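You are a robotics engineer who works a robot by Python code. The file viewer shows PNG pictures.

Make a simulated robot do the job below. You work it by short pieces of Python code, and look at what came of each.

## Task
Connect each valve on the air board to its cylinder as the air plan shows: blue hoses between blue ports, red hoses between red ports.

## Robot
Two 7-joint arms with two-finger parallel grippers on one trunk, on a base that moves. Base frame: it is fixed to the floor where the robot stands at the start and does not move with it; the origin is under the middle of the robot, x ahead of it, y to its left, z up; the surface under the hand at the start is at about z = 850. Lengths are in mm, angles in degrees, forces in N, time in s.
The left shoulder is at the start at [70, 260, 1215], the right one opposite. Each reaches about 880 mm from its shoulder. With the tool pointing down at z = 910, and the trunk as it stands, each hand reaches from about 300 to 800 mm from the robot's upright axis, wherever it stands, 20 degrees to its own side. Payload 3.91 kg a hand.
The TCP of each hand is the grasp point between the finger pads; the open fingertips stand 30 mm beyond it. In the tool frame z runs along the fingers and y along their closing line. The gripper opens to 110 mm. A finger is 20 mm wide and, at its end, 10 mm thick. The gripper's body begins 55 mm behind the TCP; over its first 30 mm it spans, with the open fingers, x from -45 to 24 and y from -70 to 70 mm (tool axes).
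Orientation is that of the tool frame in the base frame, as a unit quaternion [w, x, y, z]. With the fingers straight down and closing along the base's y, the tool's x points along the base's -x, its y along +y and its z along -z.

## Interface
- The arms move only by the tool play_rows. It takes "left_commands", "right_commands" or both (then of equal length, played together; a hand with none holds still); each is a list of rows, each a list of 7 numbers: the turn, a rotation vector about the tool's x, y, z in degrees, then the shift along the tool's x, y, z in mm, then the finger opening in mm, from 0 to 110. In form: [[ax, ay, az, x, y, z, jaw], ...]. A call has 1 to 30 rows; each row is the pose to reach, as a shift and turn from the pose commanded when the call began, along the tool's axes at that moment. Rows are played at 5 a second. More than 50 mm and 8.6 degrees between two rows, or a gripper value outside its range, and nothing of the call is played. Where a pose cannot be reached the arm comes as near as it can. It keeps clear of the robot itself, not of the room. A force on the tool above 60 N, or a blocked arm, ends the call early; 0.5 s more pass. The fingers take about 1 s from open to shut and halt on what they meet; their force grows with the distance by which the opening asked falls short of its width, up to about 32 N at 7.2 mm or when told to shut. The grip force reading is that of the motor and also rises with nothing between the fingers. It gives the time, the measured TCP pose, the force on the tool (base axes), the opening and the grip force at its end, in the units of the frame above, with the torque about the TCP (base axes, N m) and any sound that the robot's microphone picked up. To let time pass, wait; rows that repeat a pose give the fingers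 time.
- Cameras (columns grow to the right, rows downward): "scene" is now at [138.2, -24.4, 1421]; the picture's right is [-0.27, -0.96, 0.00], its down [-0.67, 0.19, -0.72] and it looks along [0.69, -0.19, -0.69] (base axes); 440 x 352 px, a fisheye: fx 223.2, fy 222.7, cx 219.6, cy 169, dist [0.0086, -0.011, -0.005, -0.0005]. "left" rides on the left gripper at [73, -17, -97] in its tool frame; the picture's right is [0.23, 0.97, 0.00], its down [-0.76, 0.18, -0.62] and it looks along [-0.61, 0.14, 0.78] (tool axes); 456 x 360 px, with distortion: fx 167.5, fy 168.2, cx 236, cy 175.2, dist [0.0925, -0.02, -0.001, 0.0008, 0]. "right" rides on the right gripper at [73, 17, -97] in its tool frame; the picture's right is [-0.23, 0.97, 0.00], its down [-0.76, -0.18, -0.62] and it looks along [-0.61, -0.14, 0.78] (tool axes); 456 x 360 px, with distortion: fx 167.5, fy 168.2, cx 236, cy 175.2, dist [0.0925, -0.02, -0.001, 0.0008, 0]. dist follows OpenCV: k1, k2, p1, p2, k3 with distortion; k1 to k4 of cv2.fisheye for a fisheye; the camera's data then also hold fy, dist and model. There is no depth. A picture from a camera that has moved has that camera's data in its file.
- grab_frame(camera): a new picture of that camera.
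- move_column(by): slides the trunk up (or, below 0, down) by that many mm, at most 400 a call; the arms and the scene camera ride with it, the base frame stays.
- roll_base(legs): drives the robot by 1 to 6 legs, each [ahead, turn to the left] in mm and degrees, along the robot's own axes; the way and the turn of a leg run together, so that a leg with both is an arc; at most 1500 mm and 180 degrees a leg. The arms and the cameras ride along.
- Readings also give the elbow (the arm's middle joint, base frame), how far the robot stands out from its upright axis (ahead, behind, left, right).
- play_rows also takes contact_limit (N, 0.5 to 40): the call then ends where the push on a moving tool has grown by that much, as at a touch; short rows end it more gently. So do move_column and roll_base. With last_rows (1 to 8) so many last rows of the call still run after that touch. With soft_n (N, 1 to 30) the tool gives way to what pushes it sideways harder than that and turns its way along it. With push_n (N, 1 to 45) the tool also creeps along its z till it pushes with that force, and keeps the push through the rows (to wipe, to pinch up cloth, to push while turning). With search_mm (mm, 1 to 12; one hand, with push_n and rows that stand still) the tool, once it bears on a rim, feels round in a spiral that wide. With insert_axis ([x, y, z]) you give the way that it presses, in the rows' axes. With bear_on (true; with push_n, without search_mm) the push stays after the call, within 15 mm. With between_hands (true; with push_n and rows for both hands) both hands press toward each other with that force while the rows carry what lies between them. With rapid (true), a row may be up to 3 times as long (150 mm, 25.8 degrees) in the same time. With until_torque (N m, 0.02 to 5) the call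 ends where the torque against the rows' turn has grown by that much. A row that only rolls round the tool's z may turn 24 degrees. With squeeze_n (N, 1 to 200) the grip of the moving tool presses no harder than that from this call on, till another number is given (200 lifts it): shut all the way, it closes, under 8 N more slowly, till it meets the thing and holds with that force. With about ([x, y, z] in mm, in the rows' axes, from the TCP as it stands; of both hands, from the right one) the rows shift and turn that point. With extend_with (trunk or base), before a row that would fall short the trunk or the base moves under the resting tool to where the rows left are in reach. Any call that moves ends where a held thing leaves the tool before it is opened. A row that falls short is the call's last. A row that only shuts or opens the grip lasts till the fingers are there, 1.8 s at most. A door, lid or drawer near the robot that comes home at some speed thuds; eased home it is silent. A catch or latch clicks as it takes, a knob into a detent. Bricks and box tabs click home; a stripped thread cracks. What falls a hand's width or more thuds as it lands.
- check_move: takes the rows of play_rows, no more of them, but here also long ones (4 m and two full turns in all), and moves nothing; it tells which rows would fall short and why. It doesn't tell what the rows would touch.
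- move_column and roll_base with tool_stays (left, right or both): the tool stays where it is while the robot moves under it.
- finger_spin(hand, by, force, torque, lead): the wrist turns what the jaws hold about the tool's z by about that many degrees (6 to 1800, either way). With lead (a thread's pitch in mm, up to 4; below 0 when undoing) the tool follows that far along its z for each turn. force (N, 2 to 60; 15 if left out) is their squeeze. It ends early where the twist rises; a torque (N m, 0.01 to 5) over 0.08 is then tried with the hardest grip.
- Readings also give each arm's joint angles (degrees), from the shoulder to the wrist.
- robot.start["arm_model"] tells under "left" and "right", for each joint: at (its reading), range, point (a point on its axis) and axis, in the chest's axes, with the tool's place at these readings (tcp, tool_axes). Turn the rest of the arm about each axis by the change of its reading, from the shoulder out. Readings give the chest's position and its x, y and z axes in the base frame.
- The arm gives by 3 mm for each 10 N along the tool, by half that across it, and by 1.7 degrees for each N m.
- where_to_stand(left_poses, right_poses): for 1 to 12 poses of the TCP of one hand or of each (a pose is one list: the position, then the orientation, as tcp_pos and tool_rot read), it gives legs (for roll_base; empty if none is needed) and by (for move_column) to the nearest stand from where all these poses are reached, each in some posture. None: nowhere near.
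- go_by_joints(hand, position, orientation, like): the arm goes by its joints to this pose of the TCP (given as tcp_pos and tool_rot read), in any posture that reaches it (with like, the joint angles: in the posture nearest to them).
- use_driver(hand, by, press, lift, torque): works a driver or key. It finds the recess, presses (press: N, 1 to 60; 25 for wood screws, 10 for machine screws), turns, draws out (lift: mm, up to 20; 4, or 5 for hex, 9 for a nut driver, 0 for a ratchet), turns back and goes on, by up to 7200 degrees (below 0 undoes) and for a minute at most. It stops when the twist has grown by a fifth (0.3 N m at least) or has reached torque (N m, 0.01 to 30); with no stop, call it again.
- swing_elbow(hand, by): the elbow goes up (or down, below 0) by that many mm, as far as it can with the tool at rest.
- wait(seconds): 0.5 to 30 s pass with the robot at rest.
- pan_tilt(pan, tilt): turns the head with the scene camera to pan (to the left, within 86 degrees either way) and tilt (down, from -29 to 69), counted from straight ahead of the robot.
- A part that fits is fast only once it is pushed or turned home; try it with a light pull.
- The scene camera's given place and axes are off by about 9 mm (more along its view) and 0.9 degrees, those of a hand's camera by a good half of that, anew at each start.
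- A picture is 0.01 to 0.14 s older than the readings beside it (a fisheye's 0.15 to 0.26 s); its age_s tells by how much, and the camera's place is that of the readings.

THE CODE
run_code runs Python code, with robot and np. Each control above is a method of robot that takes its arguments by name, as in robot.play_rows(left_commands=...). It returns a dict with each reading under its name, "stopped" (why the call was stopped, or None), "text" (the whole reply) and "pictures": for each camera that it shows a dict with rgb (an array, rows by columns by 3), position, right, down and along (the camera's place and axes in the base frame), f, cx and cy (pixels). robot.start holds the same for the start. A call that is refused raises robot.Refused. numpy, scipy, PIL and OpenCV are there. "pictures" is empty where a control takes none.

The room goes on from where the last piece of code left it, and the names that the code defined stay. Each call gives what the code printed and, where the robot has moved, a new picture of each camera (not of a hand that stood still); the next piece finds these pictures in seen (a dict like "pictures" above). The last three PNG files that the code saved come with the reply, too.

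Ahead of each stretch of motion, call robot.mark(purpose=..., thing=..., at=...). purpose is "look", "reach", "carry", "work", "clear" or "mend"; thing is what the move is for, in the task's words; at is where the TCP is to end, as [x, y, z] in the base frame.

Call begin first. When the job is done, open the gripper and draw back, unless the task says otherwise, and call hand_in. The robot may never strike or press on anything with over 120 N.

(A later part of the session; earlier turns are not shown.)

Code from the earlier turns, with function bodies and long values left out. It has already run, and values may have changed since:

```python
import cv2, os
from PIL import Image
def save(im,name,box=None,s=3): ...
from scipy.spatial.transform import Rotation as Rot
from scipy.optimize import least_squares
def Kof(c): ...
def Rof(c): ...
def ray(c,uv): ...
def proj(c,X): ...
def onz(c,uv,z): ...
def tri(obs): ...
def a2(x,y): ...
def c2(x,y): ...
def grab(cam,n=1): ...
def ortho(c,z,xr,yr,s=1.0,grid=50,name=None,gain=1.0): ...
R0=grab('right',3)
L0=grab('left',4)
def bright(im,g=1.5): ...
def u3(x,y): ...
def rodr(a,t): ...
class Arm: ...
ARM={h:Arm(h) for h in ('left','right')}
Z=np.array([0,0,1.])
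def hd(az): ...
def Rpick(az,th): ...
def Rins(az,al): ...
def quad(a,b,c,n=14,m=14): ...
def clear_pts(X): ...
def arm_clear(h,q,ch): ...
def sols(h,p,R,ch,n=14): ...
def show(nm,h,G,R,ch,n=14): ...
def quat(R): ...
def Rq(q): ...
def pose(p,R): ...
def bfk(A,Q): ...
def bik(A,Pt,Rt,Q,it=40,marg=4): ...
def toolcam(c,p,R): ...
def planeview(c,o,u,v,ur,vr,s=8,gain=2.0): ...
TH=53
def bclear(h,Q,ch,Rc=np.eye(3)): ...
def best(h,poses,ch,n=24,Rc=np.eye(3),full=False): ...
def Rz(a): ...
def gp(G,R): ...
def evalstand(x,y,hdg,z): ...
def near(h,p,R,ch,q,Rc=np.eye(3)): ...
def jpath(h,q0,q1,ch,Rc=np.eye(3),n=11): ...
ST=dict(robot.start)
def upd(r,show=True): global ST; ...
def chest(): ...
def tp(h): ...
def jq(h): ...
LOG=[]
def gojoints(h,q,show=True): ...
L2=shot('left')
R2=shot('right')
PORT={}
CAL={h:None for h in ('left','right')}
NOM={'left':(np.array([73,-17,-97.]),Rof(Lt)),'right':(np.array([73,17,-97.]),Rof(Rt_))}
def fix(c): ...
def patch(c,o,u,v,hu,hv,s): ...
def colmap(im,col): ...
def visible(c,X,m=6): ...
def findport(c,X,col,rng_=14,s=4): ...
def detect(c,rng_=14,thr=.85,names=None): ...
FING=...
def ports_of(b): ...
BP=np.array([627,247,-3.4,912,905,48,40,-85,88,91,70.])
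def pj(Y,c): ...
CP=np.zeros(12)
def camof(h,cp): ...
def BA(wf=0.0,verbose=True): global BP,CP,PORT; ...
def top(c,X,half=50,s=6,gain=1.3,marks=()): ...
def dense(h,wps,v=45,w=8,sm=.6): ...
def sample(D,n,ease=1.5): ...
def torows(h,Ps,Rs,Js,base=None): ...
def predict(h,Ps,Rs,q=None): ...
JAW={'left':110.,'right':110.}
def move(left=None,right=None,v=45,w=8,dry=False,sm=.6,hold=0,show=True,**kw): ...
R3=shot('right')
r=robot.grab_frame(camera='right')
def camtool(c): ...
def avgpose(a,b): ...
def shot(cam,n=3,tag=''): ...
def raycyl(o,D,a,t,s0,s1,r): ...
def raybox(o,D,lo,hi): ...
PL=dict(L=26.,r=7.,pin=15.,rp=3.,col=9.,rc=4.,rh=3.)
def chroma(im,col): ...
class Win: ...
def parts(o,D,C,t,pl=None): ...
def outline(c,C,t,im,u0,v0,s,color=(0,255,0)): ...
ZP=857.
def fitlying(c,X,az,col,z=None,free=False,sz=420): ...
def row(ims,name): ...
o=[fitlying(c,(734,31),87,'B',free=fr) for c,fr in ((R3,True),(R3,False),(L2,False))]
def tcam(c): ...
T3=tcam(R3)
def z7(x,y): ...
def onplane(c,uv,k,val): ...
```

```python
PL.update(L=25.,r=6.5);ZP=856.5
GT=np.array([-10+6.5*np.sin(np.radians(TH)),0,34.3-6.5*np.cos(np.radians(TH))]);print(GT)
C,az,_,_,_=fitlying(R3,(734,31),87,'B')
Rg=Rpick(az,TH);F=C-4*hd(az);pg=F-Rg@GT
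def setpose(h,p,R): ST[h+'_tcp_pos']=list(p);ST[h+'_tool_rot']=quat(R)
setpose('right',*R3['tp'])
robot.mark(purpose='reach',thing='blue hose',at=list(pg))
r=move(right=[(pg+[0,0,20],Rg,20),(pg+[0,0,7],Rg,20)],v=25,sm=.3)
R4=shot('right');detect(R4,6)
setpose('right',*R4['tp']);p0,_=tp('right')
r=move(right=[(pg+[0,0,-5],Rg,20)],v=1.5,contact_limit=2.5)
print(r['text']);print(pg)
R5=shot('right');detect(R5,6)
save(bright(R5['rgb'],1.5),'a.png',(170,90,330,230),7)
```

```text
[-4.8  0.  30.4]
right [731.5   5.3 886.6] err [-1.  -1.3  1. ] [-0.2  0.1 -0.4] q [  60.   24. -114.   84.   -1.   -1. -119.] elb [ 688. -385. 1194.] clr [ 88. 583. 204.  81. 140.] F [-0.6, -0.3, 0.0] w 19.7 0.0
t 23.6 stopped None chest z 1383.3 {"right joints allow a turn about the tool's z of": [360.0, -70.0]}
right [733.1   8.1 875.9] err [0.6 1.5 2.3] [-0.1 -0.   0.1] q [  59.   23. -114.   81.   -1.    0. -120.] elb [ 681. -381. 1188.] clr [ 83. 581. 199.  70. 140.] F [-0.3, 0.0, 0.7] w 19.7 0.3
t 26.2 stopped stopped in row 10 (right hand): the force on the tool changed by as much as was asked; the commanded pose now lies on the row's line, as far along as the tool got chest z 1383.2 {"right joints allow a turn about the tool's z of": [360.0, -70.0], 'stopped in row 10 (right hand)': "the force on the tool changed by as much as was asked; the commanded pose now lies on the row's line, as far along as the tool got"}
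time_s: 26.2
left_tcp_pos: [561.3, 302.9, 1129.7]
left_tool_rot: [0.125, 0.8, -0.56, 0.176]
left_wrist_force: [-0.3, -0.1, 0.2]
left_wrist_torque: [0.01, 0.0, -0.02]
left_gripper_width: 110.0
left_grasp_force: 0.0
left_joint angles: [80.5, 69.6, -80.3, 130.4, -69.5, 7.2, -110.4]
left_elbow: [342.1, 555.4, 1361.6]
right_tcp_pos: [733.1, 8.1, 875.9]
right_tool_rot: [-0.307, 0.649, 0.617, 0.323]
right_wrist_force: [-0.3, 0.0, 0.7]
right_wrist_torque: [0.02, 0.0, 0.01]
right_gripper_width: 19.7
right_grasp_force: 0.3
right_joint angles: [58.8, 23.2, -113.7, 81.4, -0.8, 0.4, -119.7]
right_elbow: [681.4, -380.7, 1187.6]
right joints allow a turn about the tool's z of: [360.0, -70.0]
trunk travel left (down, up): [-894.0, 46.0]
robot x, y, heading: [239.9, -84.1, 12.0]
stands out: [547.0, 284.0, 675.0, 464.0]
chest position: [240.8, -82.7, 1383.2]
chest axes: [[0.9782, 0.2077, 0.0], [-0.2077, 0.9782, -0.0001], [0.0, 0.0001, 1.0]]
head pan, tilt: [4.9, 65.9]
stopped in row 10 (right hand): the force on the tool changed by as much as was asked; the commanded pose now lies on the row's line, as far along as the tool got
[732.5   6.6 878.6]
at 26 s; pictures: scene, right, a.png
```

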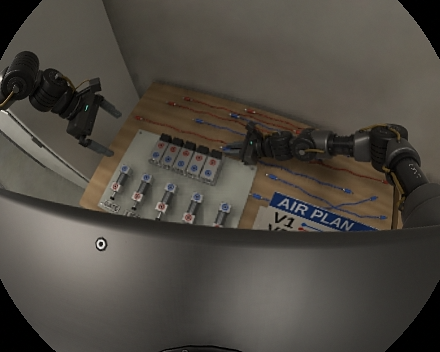

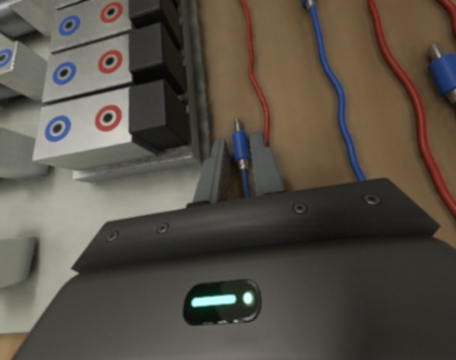

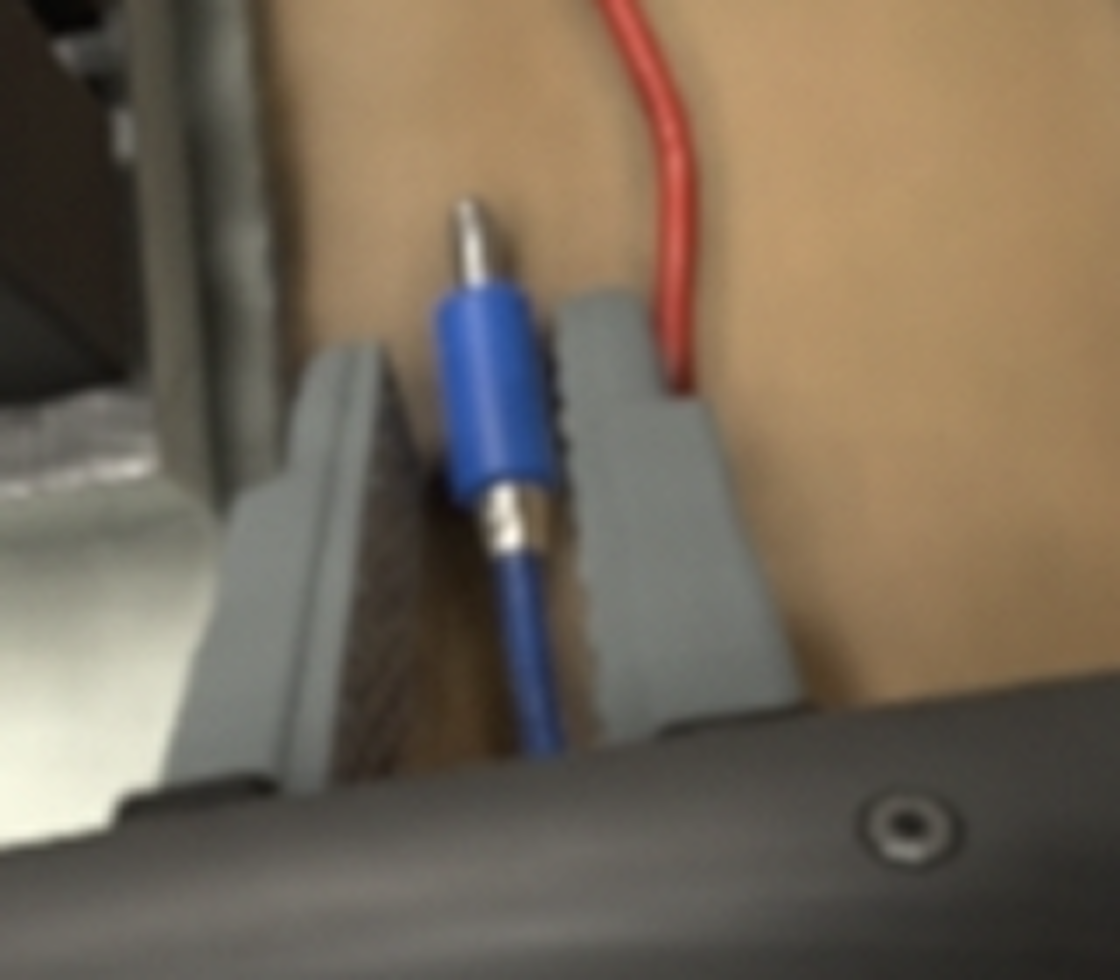

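```python
BA()
C5,az5,e5,im5,_=fitlying(R5,C,az,'B');p5,R5t=R5['tp'];print('plug',C5,az5,'in tool',R5t.T@(C5-p5),R5t.T@hd(az5),'tp',p5)
def jaw(h,w,n=1,**kw):
    r=upd(robot.play_rows(**{h+'_commands':[[0,0,0,0,0,0,w]]*n},**kw),False);JAW[h]=w
    print(h,'jaw',ST[h+'_gripper_width'],ST[h+'_grasp_force'],'F',ST[h+'_wrist_force'],r['stopped']);return r
robot.mark(purpose='reach',thing='blue hose',at=list(p5))
jaw('right',0)
R6=shot('right');detect(R6,6)
robot.mark(purpose='carry',thing='blue hose',at=list(p5+[0,60,95]))
setpose('right',*R6['tp'])
r=move(right=[(p5+[0,8,35],None,0),(p5+[0,60,95],None,0)],v=30)
R7=shot('right');detect(R7,6)
row([bright(cv2.resize(c['rgb'][100:210,190:300],None,fx=6,fy=6,interpolation=cv2.INTER_CUBIC),1.5) for c in (R6,R7)],'a.png')
S3=shot('scene');save(bright(S3['rgb'],1.5),'b.png',(120,70,400,230),4)
```

```text
left  12 rms 0.04 [0.11, 0.76, 0.13, 0.02, -0.05, 0.1]
left  13 rms 0.07 [0.19, -0.06, -0.21, 0.02, -0.03, 0.06]
left  16 rms 0.04 [0.01, 0.01, -0.03, -0.05, -0.0, -0.03]
right  15 rms 0.07 [0.15, -0.27, -0.03, -0.03, -0.01, -0.03]
right  16 rms 0.04 [0.38, 0.17, 0.24, 0.0, 0.0, -0.02]
right  7 rms 0.03 [-0.19, 0.44, 0.05, 0.01, 0.02, 0.03]
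right  6 rms 0.02 [-0.37, -0.38, -0.19, 0.01, -0.0, 0.03]
board [621.28, 249.77, -3.45, 906.36, 898.37, 48.05, 40.05, -84.1, 88.06, 92.07, 69.92] sd [1.3 1.2 0.2 3.2 3.2]
cams [-5.21, 1.44, 4.11, -0.21, 0.54, 0.18, 1.97, -1.96, -7.56, -0.38, -0.46, -0.13] sd [1.5 1.3 3.1 0.1 0.1 0.2 2.9 1.9 2.  0.1 0.1 0.2]
plug [733.9  33.3 856.5] 86.18520310442105 in tool [-0.4 -0.3 32.3] [0.6 0.  0.8] tp [732.9   7.7 876.3]
right jaw 10.8 31.7 F [0.5, 0.2, 0.4] None
right [731.3  66.  972.2] err [-1.6 -1.7  0.9] [-0.1 -0.   0.1] q [  68.   20. -109.   92.  -10.   -9. -110.] elb [ 713. -353. 1239.] clr [117. 521. 206. 166. 137.] F [1.0, 0.2, 0.1] w 10.8 31.9
t 28.3 stopped None chest z 1383.2 {"right joints allow a turn about the tool's z of": [330.0, -80.0]}
at 28 s; pictures: scene, right, a.png, b.png
```

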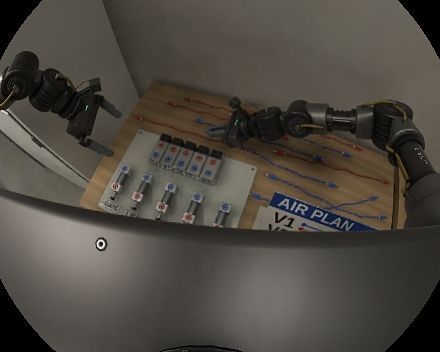

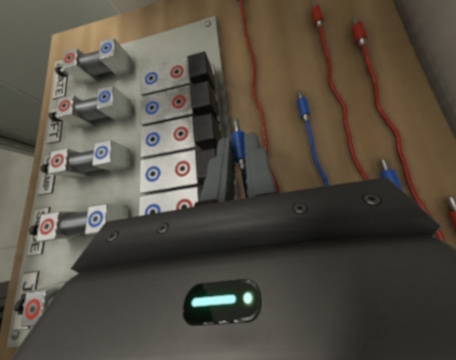

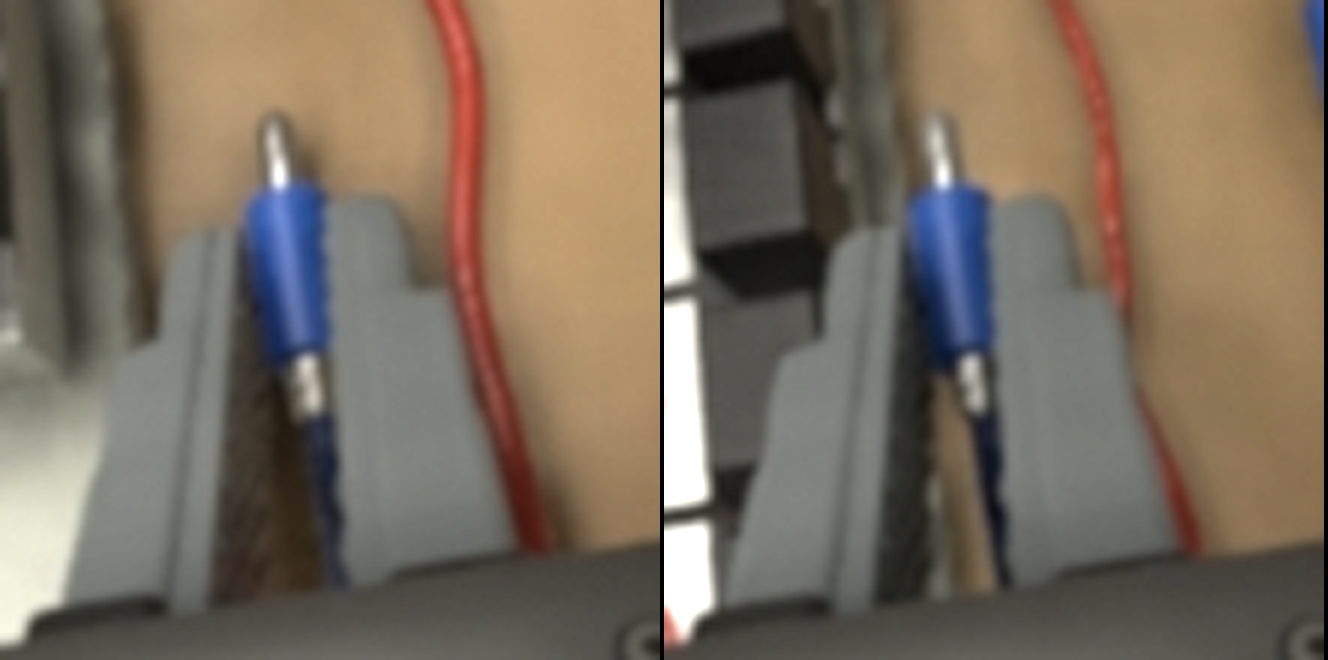

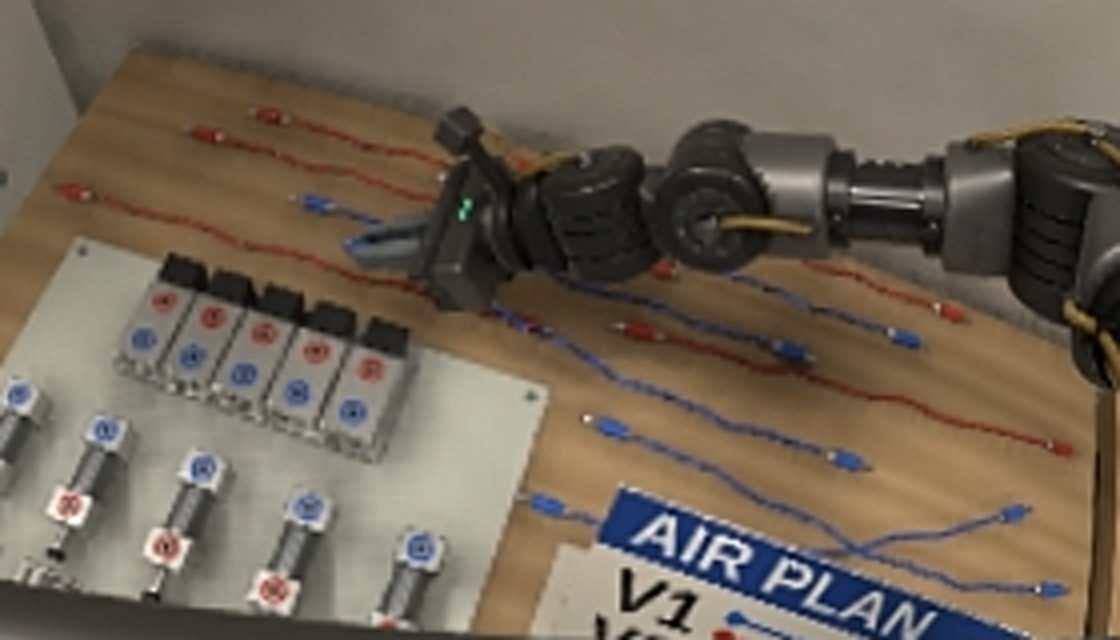

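```python
BA(verbose=False)
def pnp(c,prior=1.0):
    """refine the tool pose of a picture from its port detections"""
    if len(c.get('det',{}))<1: return c['tp']
    o,Rm=CAL[c['cam']];p0,R0_=c.get('tp0',c['tp']);X=np.array([PORT[k] for k in c['det']]);U=np.array(list(c['det'].values()))
    def f(d):
        R=Rot.from_rotvec(np.radians(d[3:])).as_matrix()@R0_;p=p0+d[:3]
        return np.r_[(pj((X-p-R@o)@(R@Rm),c)-U).ravel()/.12,d/np.array([.7,.7,.7,.1,.1,.1])/prior]
    s=least_squares(f,np.zeros(6),loss='soft_l1',f_scale=2);d=s.x
    return p0+d[:3],Rot.from_rotvec(np.radians(d[3:])).as_matrix()@R0_
def ref(c):
    d=dict(c);d['tp']=pnp(c,3 if 'sg' in c else 1);return d
for X,col,cs in (((822,172),'B',(R2,R3,R4,R5,R7,L2)),((888,50),'B',(R3,R4,R5))):
    obs=[]
    for c in cs:
        d=ref(c);Cc,a,e,_,_=fitlying(d,X,87,col);print(Cc,round(a,1),round(e,3));obs.append((fix(d),proj(fix(d),Cc)))
    print('tri',*tri(obs))
```

```text
[826.1 170.9 856.5] 88.2 0.033
[826.7 172.2 856.5] 87.6 0.036
[827.2 172.4 856.5] 87.7 0.103
[833.4 182.4 856.5] 94.8 0.691
[826.5 170.6 856.5] 87.6 0.02
[826.5 169.4 856.5] 88.1 0.029
tri [824.8 166.4 863.7] [array([ 0.3, -0. ]), array([ 0.5, -1.3]), array([ 0.5, -3.5]), array([-3.2,  6. ]), array([ 0.5, -0.2]), array([-0.1, -0.4])]
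[891.5  44.7 856.5] 86.4 0.032
[892.7  45.3 856.5] 87.3 0.066
[893.2  45.7 856.5] 87.7 0.034
tri [887.8  42.8 861.7] [array([-0.,  0.]), array([ 0.1, -0.2]), array([-0.1,  0.2])]
at 28 s; pictures: none, as the robot has not moved
```

```python
def Rroll(a,tilt,roll):
    return Rpick(a,tilt)@rodr(Z,np.radians(roll))
def tipT(Ct,tt): return Ct+tt*(PL['L']/2+PL['pin'])
Ct,tt=np.array([-0.4,0,32.3]),np.array([np.cos(np.radians(TH)),0,np.sin(np.radians(TH))])
def inspose(port,a,hgt,Ct,tt):
    al=np.degrees(np.arctan2(tt[0],tt[2]));R=Rins(a,al);return PORT[port]+[0,0,hgt]-R@tipT(Ct,tt),R
p1,R1_=inspose('V1B',85,18,Ct,tt)
wp=[((735,160,1000),Rroll(86,48,60),0),((715,250,1010),Rroll(86,42,120),0),(p1+[15,10,35],Rroll(85,37,172),0),(p1,R1_,0)]
move(right=wp,dry=True)
print(p1)
```

```text
pred right 25 rows ok True minclr [-24. 316.  57. 100. 126.] q [ 39. -13. -58.  75. -55. -50.  52.] elb [ 578. -167. 1112.] jmarg [102.   9.  39.  52.  24.  65.  66.]
right hand would fall short: row 25 (row 25: joint 2, 3, 7 at its end (1 is at the shoulder); short by 4.0 mm and 65.0 degrees; another posture of the arm reaches the last pose; with extend_with the robot looks for a place from which the rows are in reach)
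[619.5 230.1 977.6]
at 28 s; pictures: scene
```

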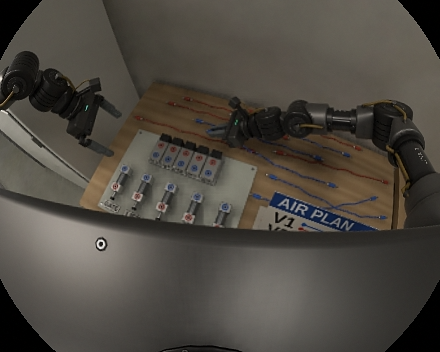

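```python
def torows(h,Ps,Rs,Js,base=None):
    p,R=base or tp(h);out=[];prev=np.zeros(3)
    for a,b,j in zip(Ps,Rs,Js):
        v=np.degrees(Rot.from_matrix(R.T@b).as_rotvec());n=np.linalg.norm(v)
        if n>90:
            v2=v-360*v/n
            if np.linalg.norm(v2-prev)<np.linalg.norm(v-prev): v=v2
        prev=v;out.append([*map(float,v),*map(float,R.T@(a-p)),float(np.clip(j,0,110))])
    return out
def selfmotion(h,p,R,q,steps=14,step=6):
    ch,Rc=chest();A=ARM[h];out=[]
    for sg in (-1,1):
        qq=np.array(q,float);L_=[];nprev=None
        for k in range(steps):
            t,Rr_,ps,ax=A.fk(qq);J=np.r_[np.cross(ax,t-ps).T/200,ax.T];n=np.linalg.svd(J)[2][-1]
            n=n*np.sign(n@nprev) if nprev is not None else n*np.sign(-n[2])*sg
            nprev=n;qq,ok=A.ik(Rc.T@(p-ch),Rc.T@R,qq+n*step,20,marg=2)
            if not ok or np.minimum(qq-A.rg[:,0],A.rg[:,1]-qq).min()<2.5: break
            L_.append(qq)
        out=L_[::-1]+[np.array(q,float)] if sg<0 else out+L_
    return np.array(out)
ch,Rc=chest()
Ps,Rs,Js=sample(dense('right',wp),25)
for q in selfmotion('right',*tp('right'),jq('right'))[12::2]:
    Q,ok,c,e=predict('right',Ps,Rs,q);c0,e0=bclear('right',q[None],ch,Rc)
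    print(q.round(),e0[0].round(),'->',ok.all(),Q[-1].round(),e[-1].round(),c.min(0).round(),np.minimum(Q-ARM['right'].rg[:,0],ARM['right'].rg[:,1]-Q).min(0).round())
for a in (85,105,120):
    p1,R1_=inspose('V1B',a,-14,Ct,tt);q,ok=near('right',p1,R1_,ch,[60,-12,-90,75,-45,-30,60],Rc);print(a,ok)
    Q=selfmotion('right',p1,R1_,q,8,12);c,e=bclear('right',Q,ch,Rc)
    for x,y,z_ in list(zip(Q,c,e))[::2]: print('   ',x.round(),y.round(),z_.round())
```

```text
[  63.   22. -101.   92.  -16.   -9. -115.] [ 701. -365. 1216.] -> True [ 35. -14. -52.  75. -56. -55.  45.] [ 556. -162. 1099.] [-42. 316.  40.  88. 126.] [101.   8.  47.  53.  23.  60.  61.]
[  68.   20. -109.   92.  -10.   -9. -110.] [ 712. -354. 1236.] -> True [ 39. -13. -58.  75. -55. -50.  52.] [ 578. -167. 1112.] [-24. 316.  57. 100. 126.] [102.   9.  39.  52.  24.  65.  66.]
[  72.   19. -117.   92.   -4.   -8. -106.] [ 721. -344. 1259.] -> True [ 43. -11. -65.  75. -54. -46.  58.] [ 597. -170. 1126.] [ -4. 316.  73. 112. 126.] [98. 11. 31. 52. 26. 69. 70.]
[  76.   16. -125.   92.    2.   -8. -102.] [ 728. -330. 1279.] -> True [ 47. -10. -71.  76. -53. -42.  64.] [ 615. -171. 1143.] [ 15. 316.  87. 119. 122.] [94. 12. 23. 52. 28. 73. 74.]
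[  80.   14. -133.   92.    9.   -9.  -97.] [ 733. -312. 1299.] -> True [ 52. -10. -77.  76. -51. -38.  70.] [ 630. -171. 1160.] [ 34. 316.  99. 119. 118.] [90. 12. 15. 52. 31. 77. 79.]
[  83.   10. -141.   92.   15.   -9.  -93.] [ 736. -291. 1317.] -> True [ 56.  -9. -83.  77. -48. -35.  75.] [ 644. -169. 1179.] [ 52. 316. 110. 119. 117.] [87. 13.  8. 52. 34. 80. 83.]
85 True
    [ 23. -18. -41.  73. -43. -62.  17.] [-63. 358. -10.  50. 267.] [ 492. -153. 1069.]
    [ 31. -14. -51.  72. -48. -54.  34.] [-56. 358.  25.  66. 263.] [ 537. -166. 1084.]
    [ 40. -11. -65.  72. -48. -45.  49.] [-22. 358.  60.  87. 255.] [ 581. -174. 1110.]
    [ 49. -10. -79.  72. -45. -37.  63.] [ 19. 358.  90.  87. 241.] [ 619. -173. 1146.]
    [ 58. -10. -94.  73. -40. -29.  77.] [ 59. 358. 113.  87. 212.] [ 648. -165. 1188.]
    [  67.  -12. -108.   75.  -32.  -23.   90.] [ 96. 358. 128.  87. 196.] [ 665. -147. 1234.]
    [  76.  -16. -122.   76.  -23.  -18.  103.] [128. 358. 134.  87. 194.] [ 669. -122. 1280.]
105 True
    [ 34. -20. -36.  57. -63. -51.  13.] [-38. 342.  35.  79. 212.] [ 545. -134. 1108.]
    [ 41. -16. -51.  58. -62. -39.  26.] [-15. 342.  60.  87. 207.] [ 579. -147. 1125.]
    [ 48. -13. -66.  59. -58. -27.  38.] [ 15. 342.  83.  87. 208.] [ 610. -154. 1149.]
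    [ 55. -12. -81.  62. -51. -17.  49.] [ 47. 342. 104.  87. 215.] [ 636. -156. 1178.]
    [ 63. -12. -96.  64. -43.  -9.  61.] [ 78. 342. 121.  87. 204.] [ 656. -152. 1213.]
    [  70.  -13. -110.   66.  -32.   -2.   73.] [107. 342. 131.  87. 193.] [ 668. -140. 1250.]
    [  77.  -16. -124.   68.  -20.    2.   86.] [132. 342. 135.  87. 192.] [ 671. -122. 1286.]
120 True
    [ 50. -20. -55.  40. -67. -24.  14.] [ 27. 324.  84.  87. 174.] [ 604. -115. 1176.]
    [ 55. -18. -70.  43. -63. -11.  24.] [ 47. 324.  97.  87. 181.] [ 621. -119. 1192.]
    [ 60. -17. -85.  47. -56.  -0.  36.] [ 67. 324. 108.  87. 192.] [ 636. -122. 1212.]
    [  66.  -16. -100.   52.  -46.    9.   48.] [ 89. 324. 119.  87. 203.] [ 650. -122. 1235.]
    [  72.  -17. -113.   55.  -34.   15.   60.] [110. 324. 126.  87. 205.] [ 658. -117. 1261.]
    [  77.  -19. -127.   58.  -21.   19.   73.] [128. 324. 130.  87. 203.] [ 660. -107. 1286.]
at 28 s; pictures: none, as the robot has not moved
```

```python
p1,R1_=inspose('V1B',107,18,Ct,tt)
wp=[((735,160,1000),Rroll(90,52,50),0),((722,255,1005),Rroll(100,47,110),0),(p1+[22,12,28],Rroll(107,39,168),0),(p1,R1_,0)]
D=dense('right',wp);Ps,Rs,Js=sample(D,26)
for q in selfmotion('right',*tp('right'),jq('right'))[14::1]:
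    Q,ok,c,e=predict('right',Ps,Rs,q);c0,e0=bclear('right',q[None],ch,Rc)
    print(q.round(),e0[0].round(),'->',ok.all(),Q[-1].round(),e[-1].round(),c.min(0).round(),np.minimum(Q-ARM['right'].rg[:,0],ARM['right'].rg[:,1]-Q).min(0).round())
move(right=wp,dry=True)
```

```text
[  68.   20. -109.   92.  -10.   -9. -110.] [ 712. -354. 1236.] -> True [ 50. -13. -63.  62. -63. -28.  41.] [ 618. -151. 1161.] [ 27. 313.  91. 119. 121.] [102.   9.  39.  49.  21.  87.  65.]
[  70.   20. -113.   92.   -7.   -9. -108.] [ 717. -351. 1248.] -> True [ 51. -13. -66.  63. -62. -26.  43.] [ 625. -152. 1167.] [ 34. 313.  95. 119. 121.] [100.  10.  35.  50.  22.  89.  67.]
[  72.   19. -117.   92.   -4.   -8. -106.] [ 721. -344. 1259.] -> True [ 53. -12. -69.  63. -61. -23.  45.] [ 631. -154. 1173.] [ 41. 313. 100. 119. 121.] [98. 10. 31. 51. 23. 92. 69.]
[  74.   18. -121.   92.   -1.   -8. -104.] [ 725. -337. 1269.] -> True [ 55. -12. -73.  64. -59. -21.  47.] [ 636. -155. 1180.] [ 48. 313. 105. 119. 121.] [96. 11. 27. 51. 25. 94. 72.]
[  76.   16. -125.   92.    2.   -8. -102.] [ 728. -330. 1279.] -> True [ 56. -12. -76.  64. -57. -19.  50.] [ 642. -155. 1187.] [ 55. 313. 109. 119. 121.] [94. 11. 23. 52. 27. 96. 74.]
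[  78.   15. -129.   92.    5.   -8. -100.] [ 731. -321. 1289.] -> True [ 58. -11. -79.  65. -56. -17.  52.] [ 647. -156. 1194.] [ 62. 313. 113. 119. 120.] [92. 11. 19. 52. 28. 98. 76.]
[  80.   14. -133.   92.    9.   -9.  -97.] [ 733. -312. 1299.] -> True [ 60. -11. -82.  65. -54. -15.  54.] [ 652. -156. 1202.] [ 69. 313. 117. 119. 118.] [ 90.  11.  15.  52.  30. 100.  78.]
[  82.   12. -137.   92.   12.   -9.  -95.] [ 735. -302. 1308.] -> True [ 61. -11. -85.  66. -52. -13.  57.] [ 657. -155. 1210.] [ 77. 313. 121. 119. 117.] [ 88.  12.  11.  53.  32. 102.  81.]
[  83.   10. -141.   92.   15.   -9.  -93.] [ 736. -291. 1317.] -> True [ 63. -11. -89.  67. -50. -11.  59.] [ 661. -155. 1218.] [ 84. 313. 124. 119. 117.] [ 87.  12.   8.  53.  34. 104.  83.]
[  85.    8. -144.   92.   18.  -10.  -91.] [ 736. -280. 1325.] -> True [ 65. -11. -92.  67. -47.  -9.  61.] [ 665. -154. 1226.] [ 91. 313. 127. 119. 118.] [ 85.  11.   4.  53.  37. 105.  85.]
pred right 23 rows ok True minclr [ 27. 313.  91. 119. 120.] q [ 50. -13. -63.  62. -63. -28.  41.] elb [ 618. -151. 1161.] jmarg [102.   9.  39.  49.  21.  87.  66.]
every row is in reach
at 28 s; pictures: scene
```

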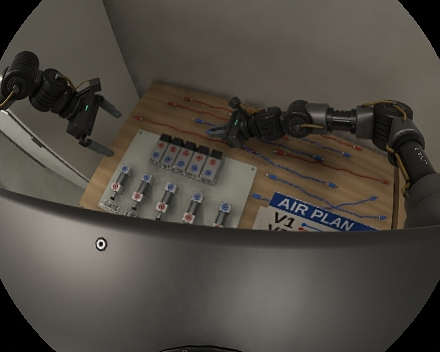

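```python
robot.mark(purpose='carry',thing='blue hose',at=list(p1))
r=upd(robot.swing_elbow(hand='right',by=50))
r=move(right=wp)
R8=shot('right');print(detect(R8,12).keys());L4=shot('left');print(len(detect(L4,6)))
S3=shot('scene');save(bright(S3['rgb'],1.5),'b.png',(120,70,400,230),4)
save(bright(R8['rgb'],1.3),'a.png',(120,20,360,220),5)
save(bright(L4['rgb'],1.5),'c.png',(60,0,360,200),4)
```

```text
left [ 560.7  302.4 1128.6] q [  80.   70.  -80.  130.  -69.    7. -110.] elb [ 342.  555. 1362.] F [-0.3, 0.4, -0.7] w 110.0 0.0
right [731.3  66.4 972.5] q [  78.   15. -129.   92.    6.   -8.  -99.] elb [ 732. -320. 1288.] F [-0.6, 0.4, -0.9] w 10.8 31.4
t 29.3 stopped None chest [240.1, -82.3, 1385.3] [239.9, -84.1, 12.0]
right [626.7 232.9 975.6] err [-0.3  2.  -2. ] [ 0.1 -0.3  0.4] q [ 57. -12. -78.  64. -56. -18.  50.] elb [ 645. -154. 1190.] clr [ 57. 337. 110. 117. 210.] F [0.6, -0.6, 0.2] w 10.8 32.2
t 34.5 stopped None chest z 1382.2 {"right joints allow a turn about the tool's z of": [90.0, -270.0]}
dict_keys(['V1B', 'V1R', 'V2B', 'V2R', 'LIFTB'])
10
at 34 s; pictures: scene, right, b.png, a.png, c.png
```

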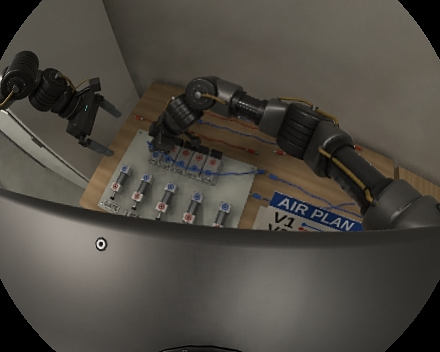

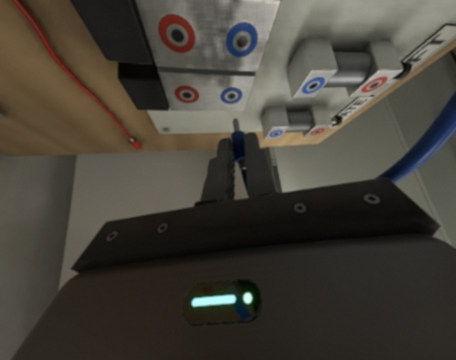

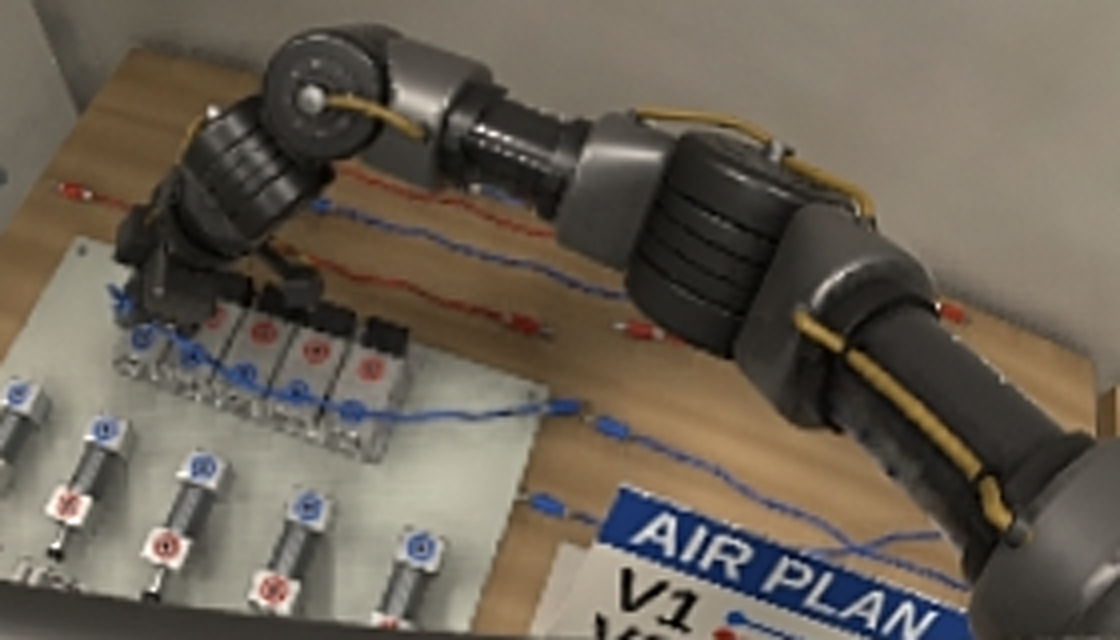

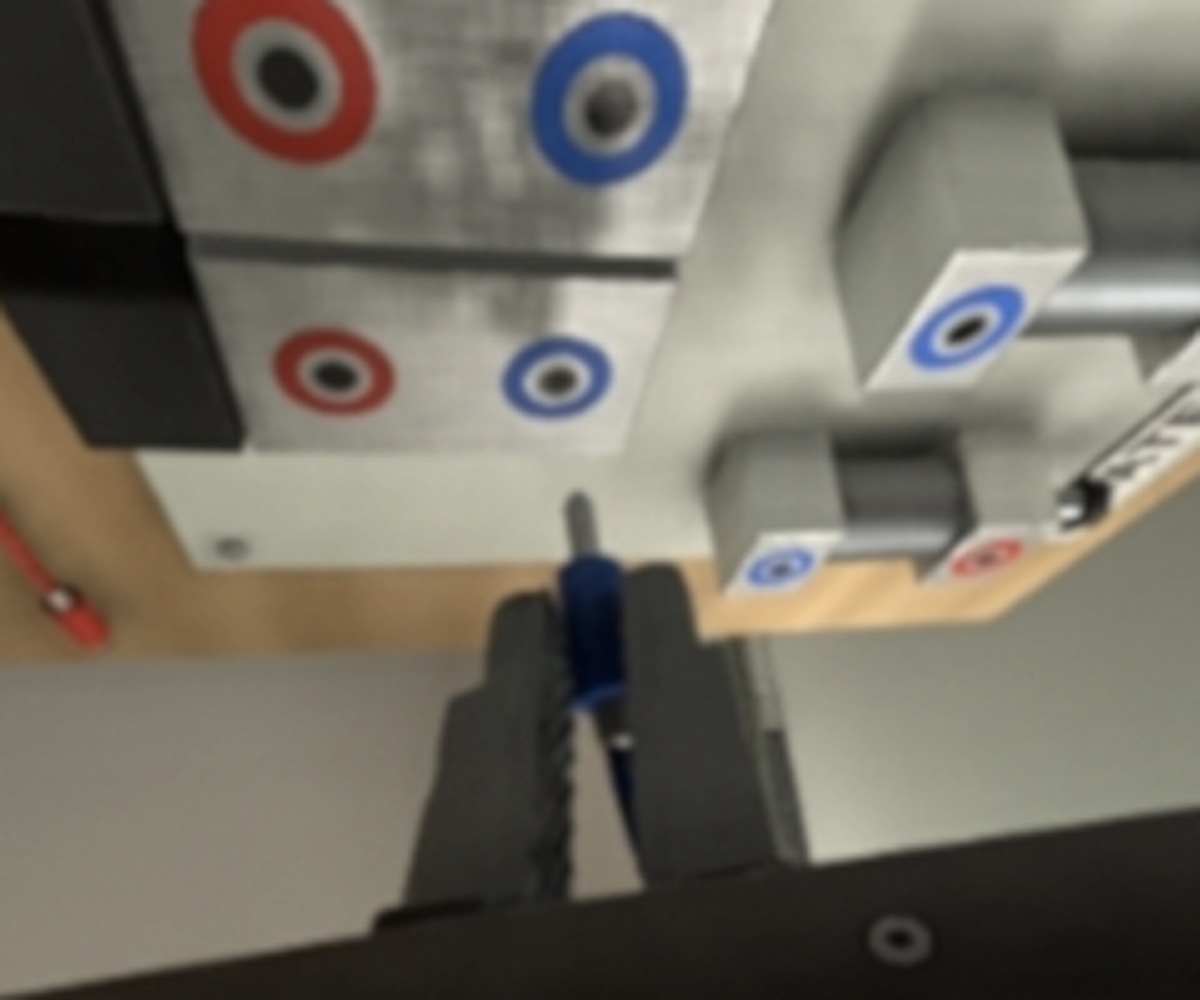

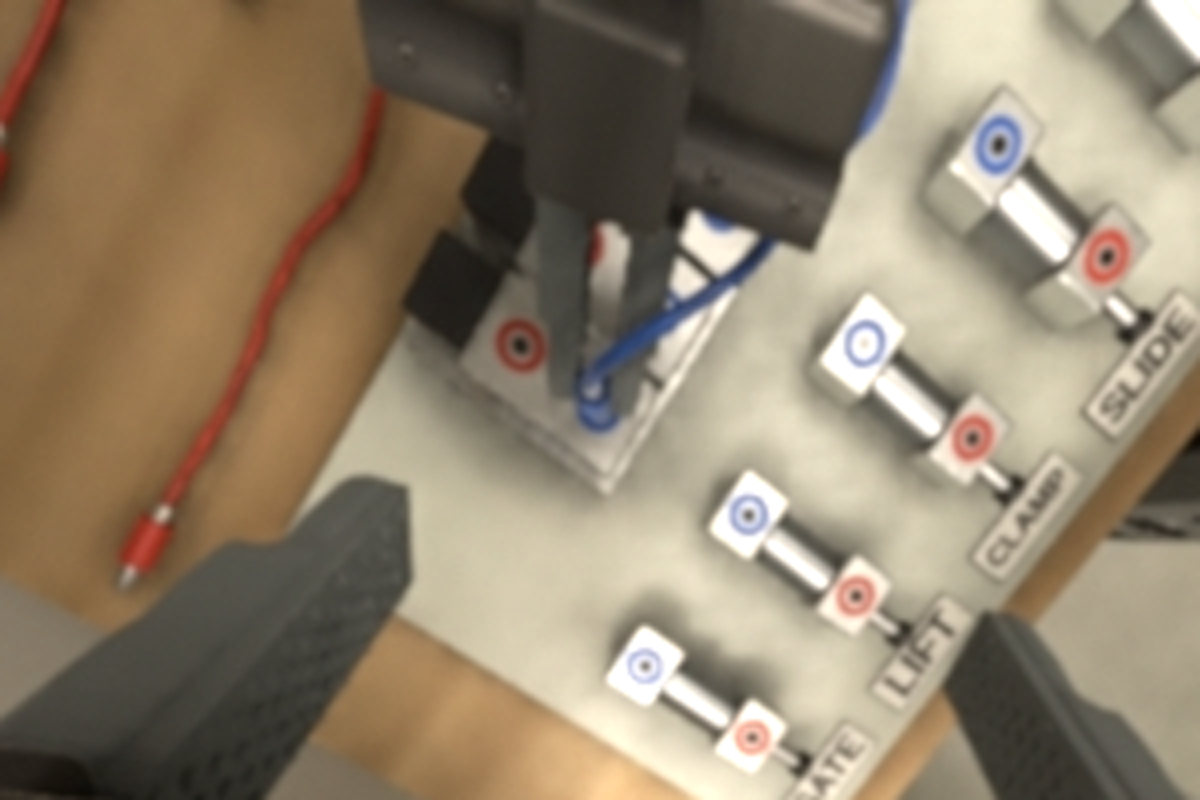

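```python
L4['det'].pop('V1B',None);L4['det'].pop('V2B',None);L4['det'].pop('V2R',None)
BA()
for X,col,cs in (((822,172),'B',(R2,R3,R7,L2)),((888,50),'B',(R3,R4,R5)),((734,32),'B',(R3,R4,R5,L2))):
    obs=[]
    for c in cs:
        d=ref(c);Cc,a,e,_,_=fitlying(d,X,87,col);obs.append((fix(d),proj(fix(d),Cc)))
    print('tri',*tri(obs))
for z in (852,856.5):
    d=ref(R5);C5,az5,e5,im5,_=fitlying(d,C,az,'B',z=z);p5,R5t=d['tp'];print('plug',C5,az5,'in tool',R5t.T@(C5-p5),'tp',p5)
```

```text
right  15 rms 0.09 [0.06, -0.24, -0.18, -0.04, -0.01, 0.01]
right  16 rms 0.11 [0.11, 0.12, 0.08, 0.02, 0.02, -0.03]
right  7 rms 0.08 [-0.12, 0.15, 0.14, 0.04, 0.04, 0.0]
right  6 rms 0.06 [-0.19, -0.45, 0.01, 0.0, -0.01, 0.08]
right  6 rms 0.04 [-0.02, -0.66, -0.05, -0.02, -0.04, 0.03]
right  17 rms 0.07 [0.08, 1.03, -0.04, 0.04, -0.02, -0.05]
right  5 rms 0.15 [-2.31, 4.61, 6.0, 0.08, 0.16, -0.04]
left  10 rms 0.08 [0.16, -0.06, -0.02, -0.01, -0.03, 0.01]
board [621.25, 249.78, -3.45, 906.49, 898.5, 48.03, 40.04, -84.06, 88.03, 92.04, 69.92] sd [0.8 1.1 0.1 2.2 2.2]
cams [-5.23, 1.44, 4.18, -0.2, 0.54, 0.17, 1.97, -2.18, -7.34, -0.34, -0.45, -0.12] sd [1.4 1.  2.2 0.1 0.1 0.1 2.  0.9 1.7 0.1 0.1 0.1]
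tri [825.2 168.3 860.3] [array([0.1, 0. ]), array([ 0., -0.]), array([ 0. , -0.1]), array([0.1, 0. ])]
tri [887.8  42.8 861.6] [array([0., 0.]), array([ 0. , -0.2]), array([-0. ,  0.2])]
tri [733.8  31.2 860.3] [array([-0.1,  0.1]), array([-0.1, -0. ]), array([ 0.1, -0.1]), array([-0.1,  0. ])]
plug [733.   35.1 852. ] 86.0078204593394 in tool [-2.6 -0.9 36.8] tp [732.5   7.2 876.2]
plug [733.4  32.9 856.5] 86.33331546486394 in tool [-0.3 -0.4 32.4] tp [732.5   7.2 876.2]
at 34 s; pictures: none, as the robot has not moved
```

```python
def rob(e,k=2.): return np.sign(e)*k*np.sqrt(2*(np.sqrt(1+(e/k)**2)-1))
def BA(verbose=True,keep=40):
    global BP,CP,PORT
    ims=[c for c in LOG if len(c.get('det',{}))>=3 and c['cam']!='scene']
    if len(ims)>keep: ims=ims[:keep//2]+ims[-keep//2:]
    n=len(ims)
    def resi(c,Pp,cp,d):
        o,Rm=camof(c['cam'],cp);p,R=c['tp'];R=Rot.from_rotvec(np.radians(d[3:])).as_matrix()@R;p=p+d[:3]
        X=np.array([Pp[k] for k in c['det']]);e=pj((X-p-R@o)@(R@Rm),c)-np.array(list(c['det'].values()))
        return np.r_[rob(e.ravel()/.15),d/c.get('sg',[.7,.7,.7,.1,.1,.1])],e
    def res(v):
        Pp=ports_of(v[:11]);cp=v[11:23]
        return np.concatenate([cp/np.tile([5,5,5,.5,.5,.5],2),(v[[5,6,10]]-[48,40,70])/.15]+[resi(c,Pp,cp,v[23+6*i:29+6*i])[0] for i,c in enumerate(ims)])
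    def jac(v):
        r0=res(v);J=np.zeros((len(r0),len(v)))
        for k in range(23): u=v.copy();u[k]+=1e-3;J[:,k]=(res(u)-r0)/1e-3
        ends=15+np.cumsum([0]+[2*len(c['det'])+6 for c in ims])
        for k in range(6):
            u=v.copy();u[23+k::6]+=1e-3;d=(res(u)-r0)/1e-3
            for i in range(n): J[ends[i]:ends[i+1],23+6*i+k]=d[ends[i]:ends[i+1]]
        return J
    s=least_squares(res,np.r_[BP,CP,np.zeros(6*n)],jac,x_scale='jac',max_nfev=40)
    BP,CP=s.x[:11],s.x[11:23];PORT=ports_of(BP)
    for h in CAL: CAL[h]=camof(h,CP)
    if verbose:
        for i,c in list(enumerate(ims))[-int(verbose)*12:]:
            d=s.x[23+6*i:29+6*i];e=resi(c,PORT,CP,d)[1];print(c['cam'],len(e),'rms %.2f'%np.sqrt((e**2).mean()),np.round(d,2).tolist())
        sd=np.sqrt(np.diag(np.linalg.inv(s.jac.T@s.jac)))
        print('board',BP.round(2).tolist(),'sd',sd[:5].round(1));print('cams',CP.round(2).tolist(),'sd',sd[11:23].round(1))
def pnp(c,prior=1.0):
    if len(c.get('det',{}))<1: return c['tp']
    o,Rm=CAL[c['cam']];p0,R0_=c['tp'];X=np.array([PORT[k] for k in c['det']]);U=np.array(list(c['det'].values()))
    def f(d):
        R=Rot.from_rotvec(np.radians(d[3:])).as_matrix()@R0_;p=p0+d[:3]
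        return np.r_[rob((pj((X-p-R@o)@(R@Rm),c)-U).ravel()/.12),d/np.array([.8,.8,.8,.12,.12,.12])/prior]
    d=least_squares(f,np.zeros(6)).x
    return p0+d[:3],Rot.from_rotvec(np.radians(d[3:])).as_matrix()@R0_
BA();print(detect(R8,5).keys());BA(False)
print(BP,CP)
zs=[]
for X,col,cs in (((822,172),'B',(R2,R3,R7,L2)),((888,50),'B',(R3,R4,R5)),((734,32),'B',(R3,R4,R5,L2))):
    obs=[]
    for c in cs:
        d=ref(c);Cc,a,e,_,_=fitlying(d,X,87,col);obs.append((fix(d),proj(fix(d),Cc)))
    t_=tri(obs);print('tri',*t_);zs.append(t_[0][2])
d=ref(R5);C5,az5,e5,im5,_=fitlying(d,C,az,'B',z=np.mean(zs));p5,R5t=d['tp'];print('plug',C5,az5,'in tool',R5t.T@(C5-p5),'tp',p5)
T3=tcam(R3)
print('tip corners at x=10:',onplane(T3,z7(335,349),0,10),onplane(T3,z7(606,289),0,10))
```

```text
left 12 rms 0.05 [0.19, 0.47, 0.23, -0.01, -0.07, 0.1]
left 13 rms 0.07 [0.34, 0.11, -0.11, 0.04, -0.03, 0.07]
left 16 rms 0.04 [-0.15, -0.06, -0.04, -0.04, 0.02, -0.03]
right 15 rms 0.07 [0.18, -0.49, 0.05, -0.03, -0.0, -0.01]
right 16 rms 0.04 [0.49, 0.01, 0.45, -0.02, 0.0, 0.0]
right 7 rms 0.02 [-0.17, 0.36, 0.16, 0.01, 0.02, 0.04]
right 6 rms 0.02 [-0.4, -0.52, -0.09, 0.01, 0.01, 0.03]
right 6 rms 0.01 [-0.17, -0.54, -0.24, 0.02, -0.02, 0.04]
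right 17 rms 0.04 [0.01, 1.17, -0.25, 0.07, -0.02, -0.04]
right 5 rms 0.05 [-0.03, 0.05, 0.1, 0.05, 0.06, -0.04]
left 10 rms 0.06 [0.19, -0.03, -0.25, -0.04, -0.01, -0.02]
board [621.9, 248.78, -3.5, 902.12, 894.11, 48.04, 40.03, -84.05, 88.04, 92.07, 69.92] sd [0.4 0.9 0.1 1.  1. ]
cams [-6.23, 0.98, 8.47, -0.16, 0.52, 0.23, -2.13, -1.66, -5.62, -0.35, -0.44, -0.07] sd [1.3 0.8 1.  0.1 0.1 0.1 0.5 0.5 1.5 0.1 0.1 0.1]
dict_keys(['V1B', 'V1R', 'V2B', 'V2R', 'LIFTB', 'LIFTR'])
[621.9 248.8  -3.5 902.1 894.1  48.   40.  -84.   88.   92.1  69.9] [-6.3  1.   8.5 -0.2  0.5  0.2 -2.1 -1.6 -5.5 -0.4 -0.5 -0.1]
tri [825.9 167.3 855.7] [array([0.1, 0. ]), array([ 0., -0.]), array([-0. , -0.1]), array([ 0.1, -0. ])]
tri [888.5  41.7 857.1] [array([0., 0.]), array([ 0.1, -0.2]), array([-0.2,  0.1])]
tri [734.4  30.4 855.3] [array([-0.,  0.]), array([-0., -0.]), array([ 0.3, -0.1]), array([ 0.1, -0. ])]
plug [734.2  29.9 856. ] 86.16346093977106 in tool [-2.4  0.6 30.3] tp [732.5   7.2 876.2]
tip corners at x=10: [ 10.  -16.4  28. ] [10.  16.9 28.1]
at 34 s; pictures: none, as the robot has not moved
```

```python
ZP=856.;GT=np.array([-10+6.5*np.sin(np.radians(TH)),0,30.5-6.5*np.cos(np.radians(TH))]);print(GT)
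Ct=R5t.T@(C5-p5);tt=R5t.T@hd(az5);tt[1]=0;tt/=np.linalg.norm(tt);Ct[1]=0;print(Ct,tt.round(3).tolist())
def overlay(c,Cw,tw,half=36,k=8,gain=1.5,marks=()):
    f=fix(c);u,v=proj(f,Cw+tw*12).round().astype(int);u0,v0=max(0,u-half),max(0,v-half)
    im=bright(cv2.resize(c['rgb'][v0:v+half,u0:u+half],None,fx=k,fy=k,interpolation=cv2.INTER_CUBIC),gain);outline(f,Cw,tw,im,u0,v0,k)
    for M in marks: cv2.drawMarker(im,tuple(int(a) for a in ((proj(f,M)-[u0,v0]+.5)*k).round()),(255,255,0),cv2.MARKER_CROSS,12,1)
    return im
d8=ref(R8);p8,R8t=d8['tp'];Cw=p8+R8t@Ct;tw=R8t@tt;tip=p8+R8t@tipT(Ct,tt)
print('tip-port',tip-PORT['V1B'],tw.round(3).tolist(),'tp',p8,R8['tp'][0])
row([overlay(d8,Cw,tw,marks=[PORT['V1B']]),overlay(ref(L4),Cw,tw,18,16,marks=[PORT['V1B']])],'a.png')
```

```text
[-4.8  0.  26.6]
[-2.4  0.  30.3] [0.602, 0.0, 0.799]
tip-port [-1.4  2.6 23.1] [0.004, 0.002, -1.0] tp [626.3 232.  975.5] [626.3 232.  975.3]
at 34 s; pictures: a.png
```

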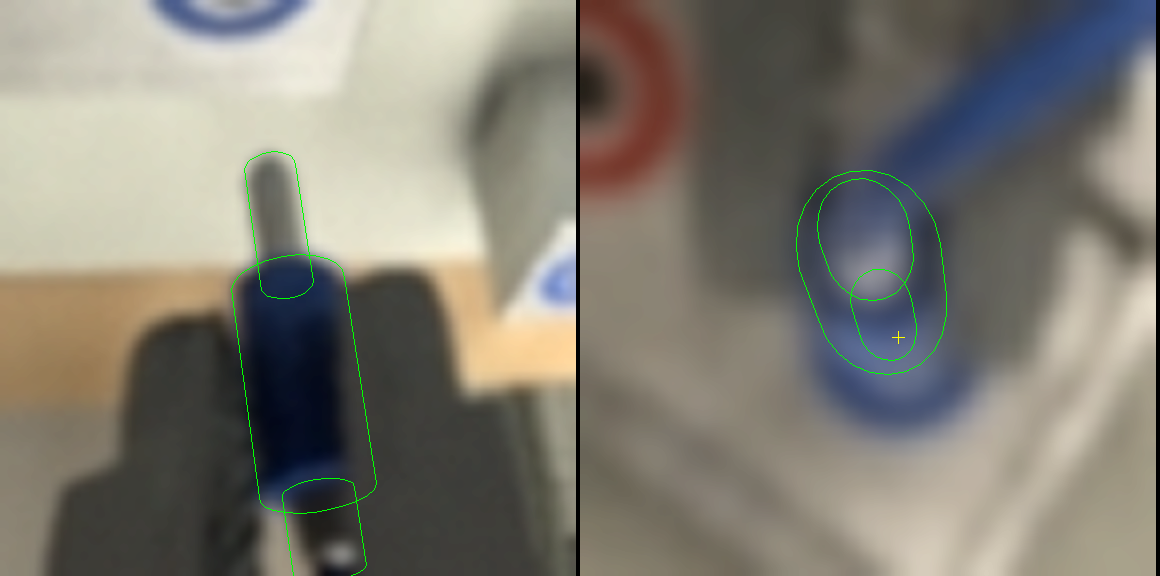

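```python
def extra(r): return {k:v for k,v in r.items() if k not in robot.start and k!='pictures' and 'joints allow' not in k}
setpose('right',p8,R8t)
dl=PORT['V1B']-tip
robot.mark(purpose='work',thing='blue hose into V1',at=list(p8+dl-[0,0,15]))
r=move(right=[(p8+dl+[0,0,10],None,0),(p8+dl+[0,0,3],None,0)],v=8,sm=.3)
R9=shot('right');detect(R9,4);d9=ref(R9);p9,R9t=d9['tp'];tip=p9+R9t@tipT(Ct,tt);print('tip-port',tip-PORT['V1B'])
setpose('right',p9,R9t);dl=PORT['V1B']-tip
r=move(right=[(p9+dl*[1,1,.3],None,0),(p9+dl-[0,0,18],None,0)],v=3,sm=.2,contact_limit=6)
R10=shot('right');detect(R10,4);d10=ref(R10);p10,R10t=d10['tp'];tip=p10+R10t@tipT(Ct,tt);print('tip-port',tip-PORT['V1B'],ST['right_wrist_torque'])
row([overlay(d,d['tp'][0]+d['tp'][1]@Ct,d['tp'][1]@tt,marks=[PORT['V1B']]) for d in (d9,d10)],'a.png')
```

```text
right [628.2 228.2 955.7] err [ 0.5 -1.2  0.4] [-0.  -0.2 -0.1] q [ 56. -12. -79.  62. -54. -17.  48.] elb [ 636. -158. 1183.] clr [ 50. 342. 107.  97. 209.] F [0.3, 0.2, 0.5] w 10.8 32.0
t 35.6 stopped None chest z 1382.2 {"right joints allow a turn about the tool's z of": [90.0, -270.0]}
tip-port [ 1.  -1.7  3.4]
right [626.6 232.  951.8] err [-1.1  2.5 17.5] [-0.2  0.1  0.1] q [ 55. -12. -79.  60. -54. -16.  47.] elb [ 638. -155. 1180.] clr [ 48. 338. 105.  93. 210.] F [-0.8, -1.2, 0.2] w 10.8 32.0
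t 37.2 stopped stopped in row 6 (right hand): the force on the tool changed by as much as was asked; the commanded pose now lies on the row's line, as far along as the tool got chest z 1382.6 {"right joints allow a turn about the tool's z of": [80.0, -270.0], 'stopped in row 6 (right hand)': "the force on the tool changed by as much as was asked; the commanded pose now lies on the row's line, as far along as the tool got"}
tip-port [-0.2  0.2 -2. ] [-0.1, 0.02, 0.02]
at 37 s; pictures: scene, right, a.png
```

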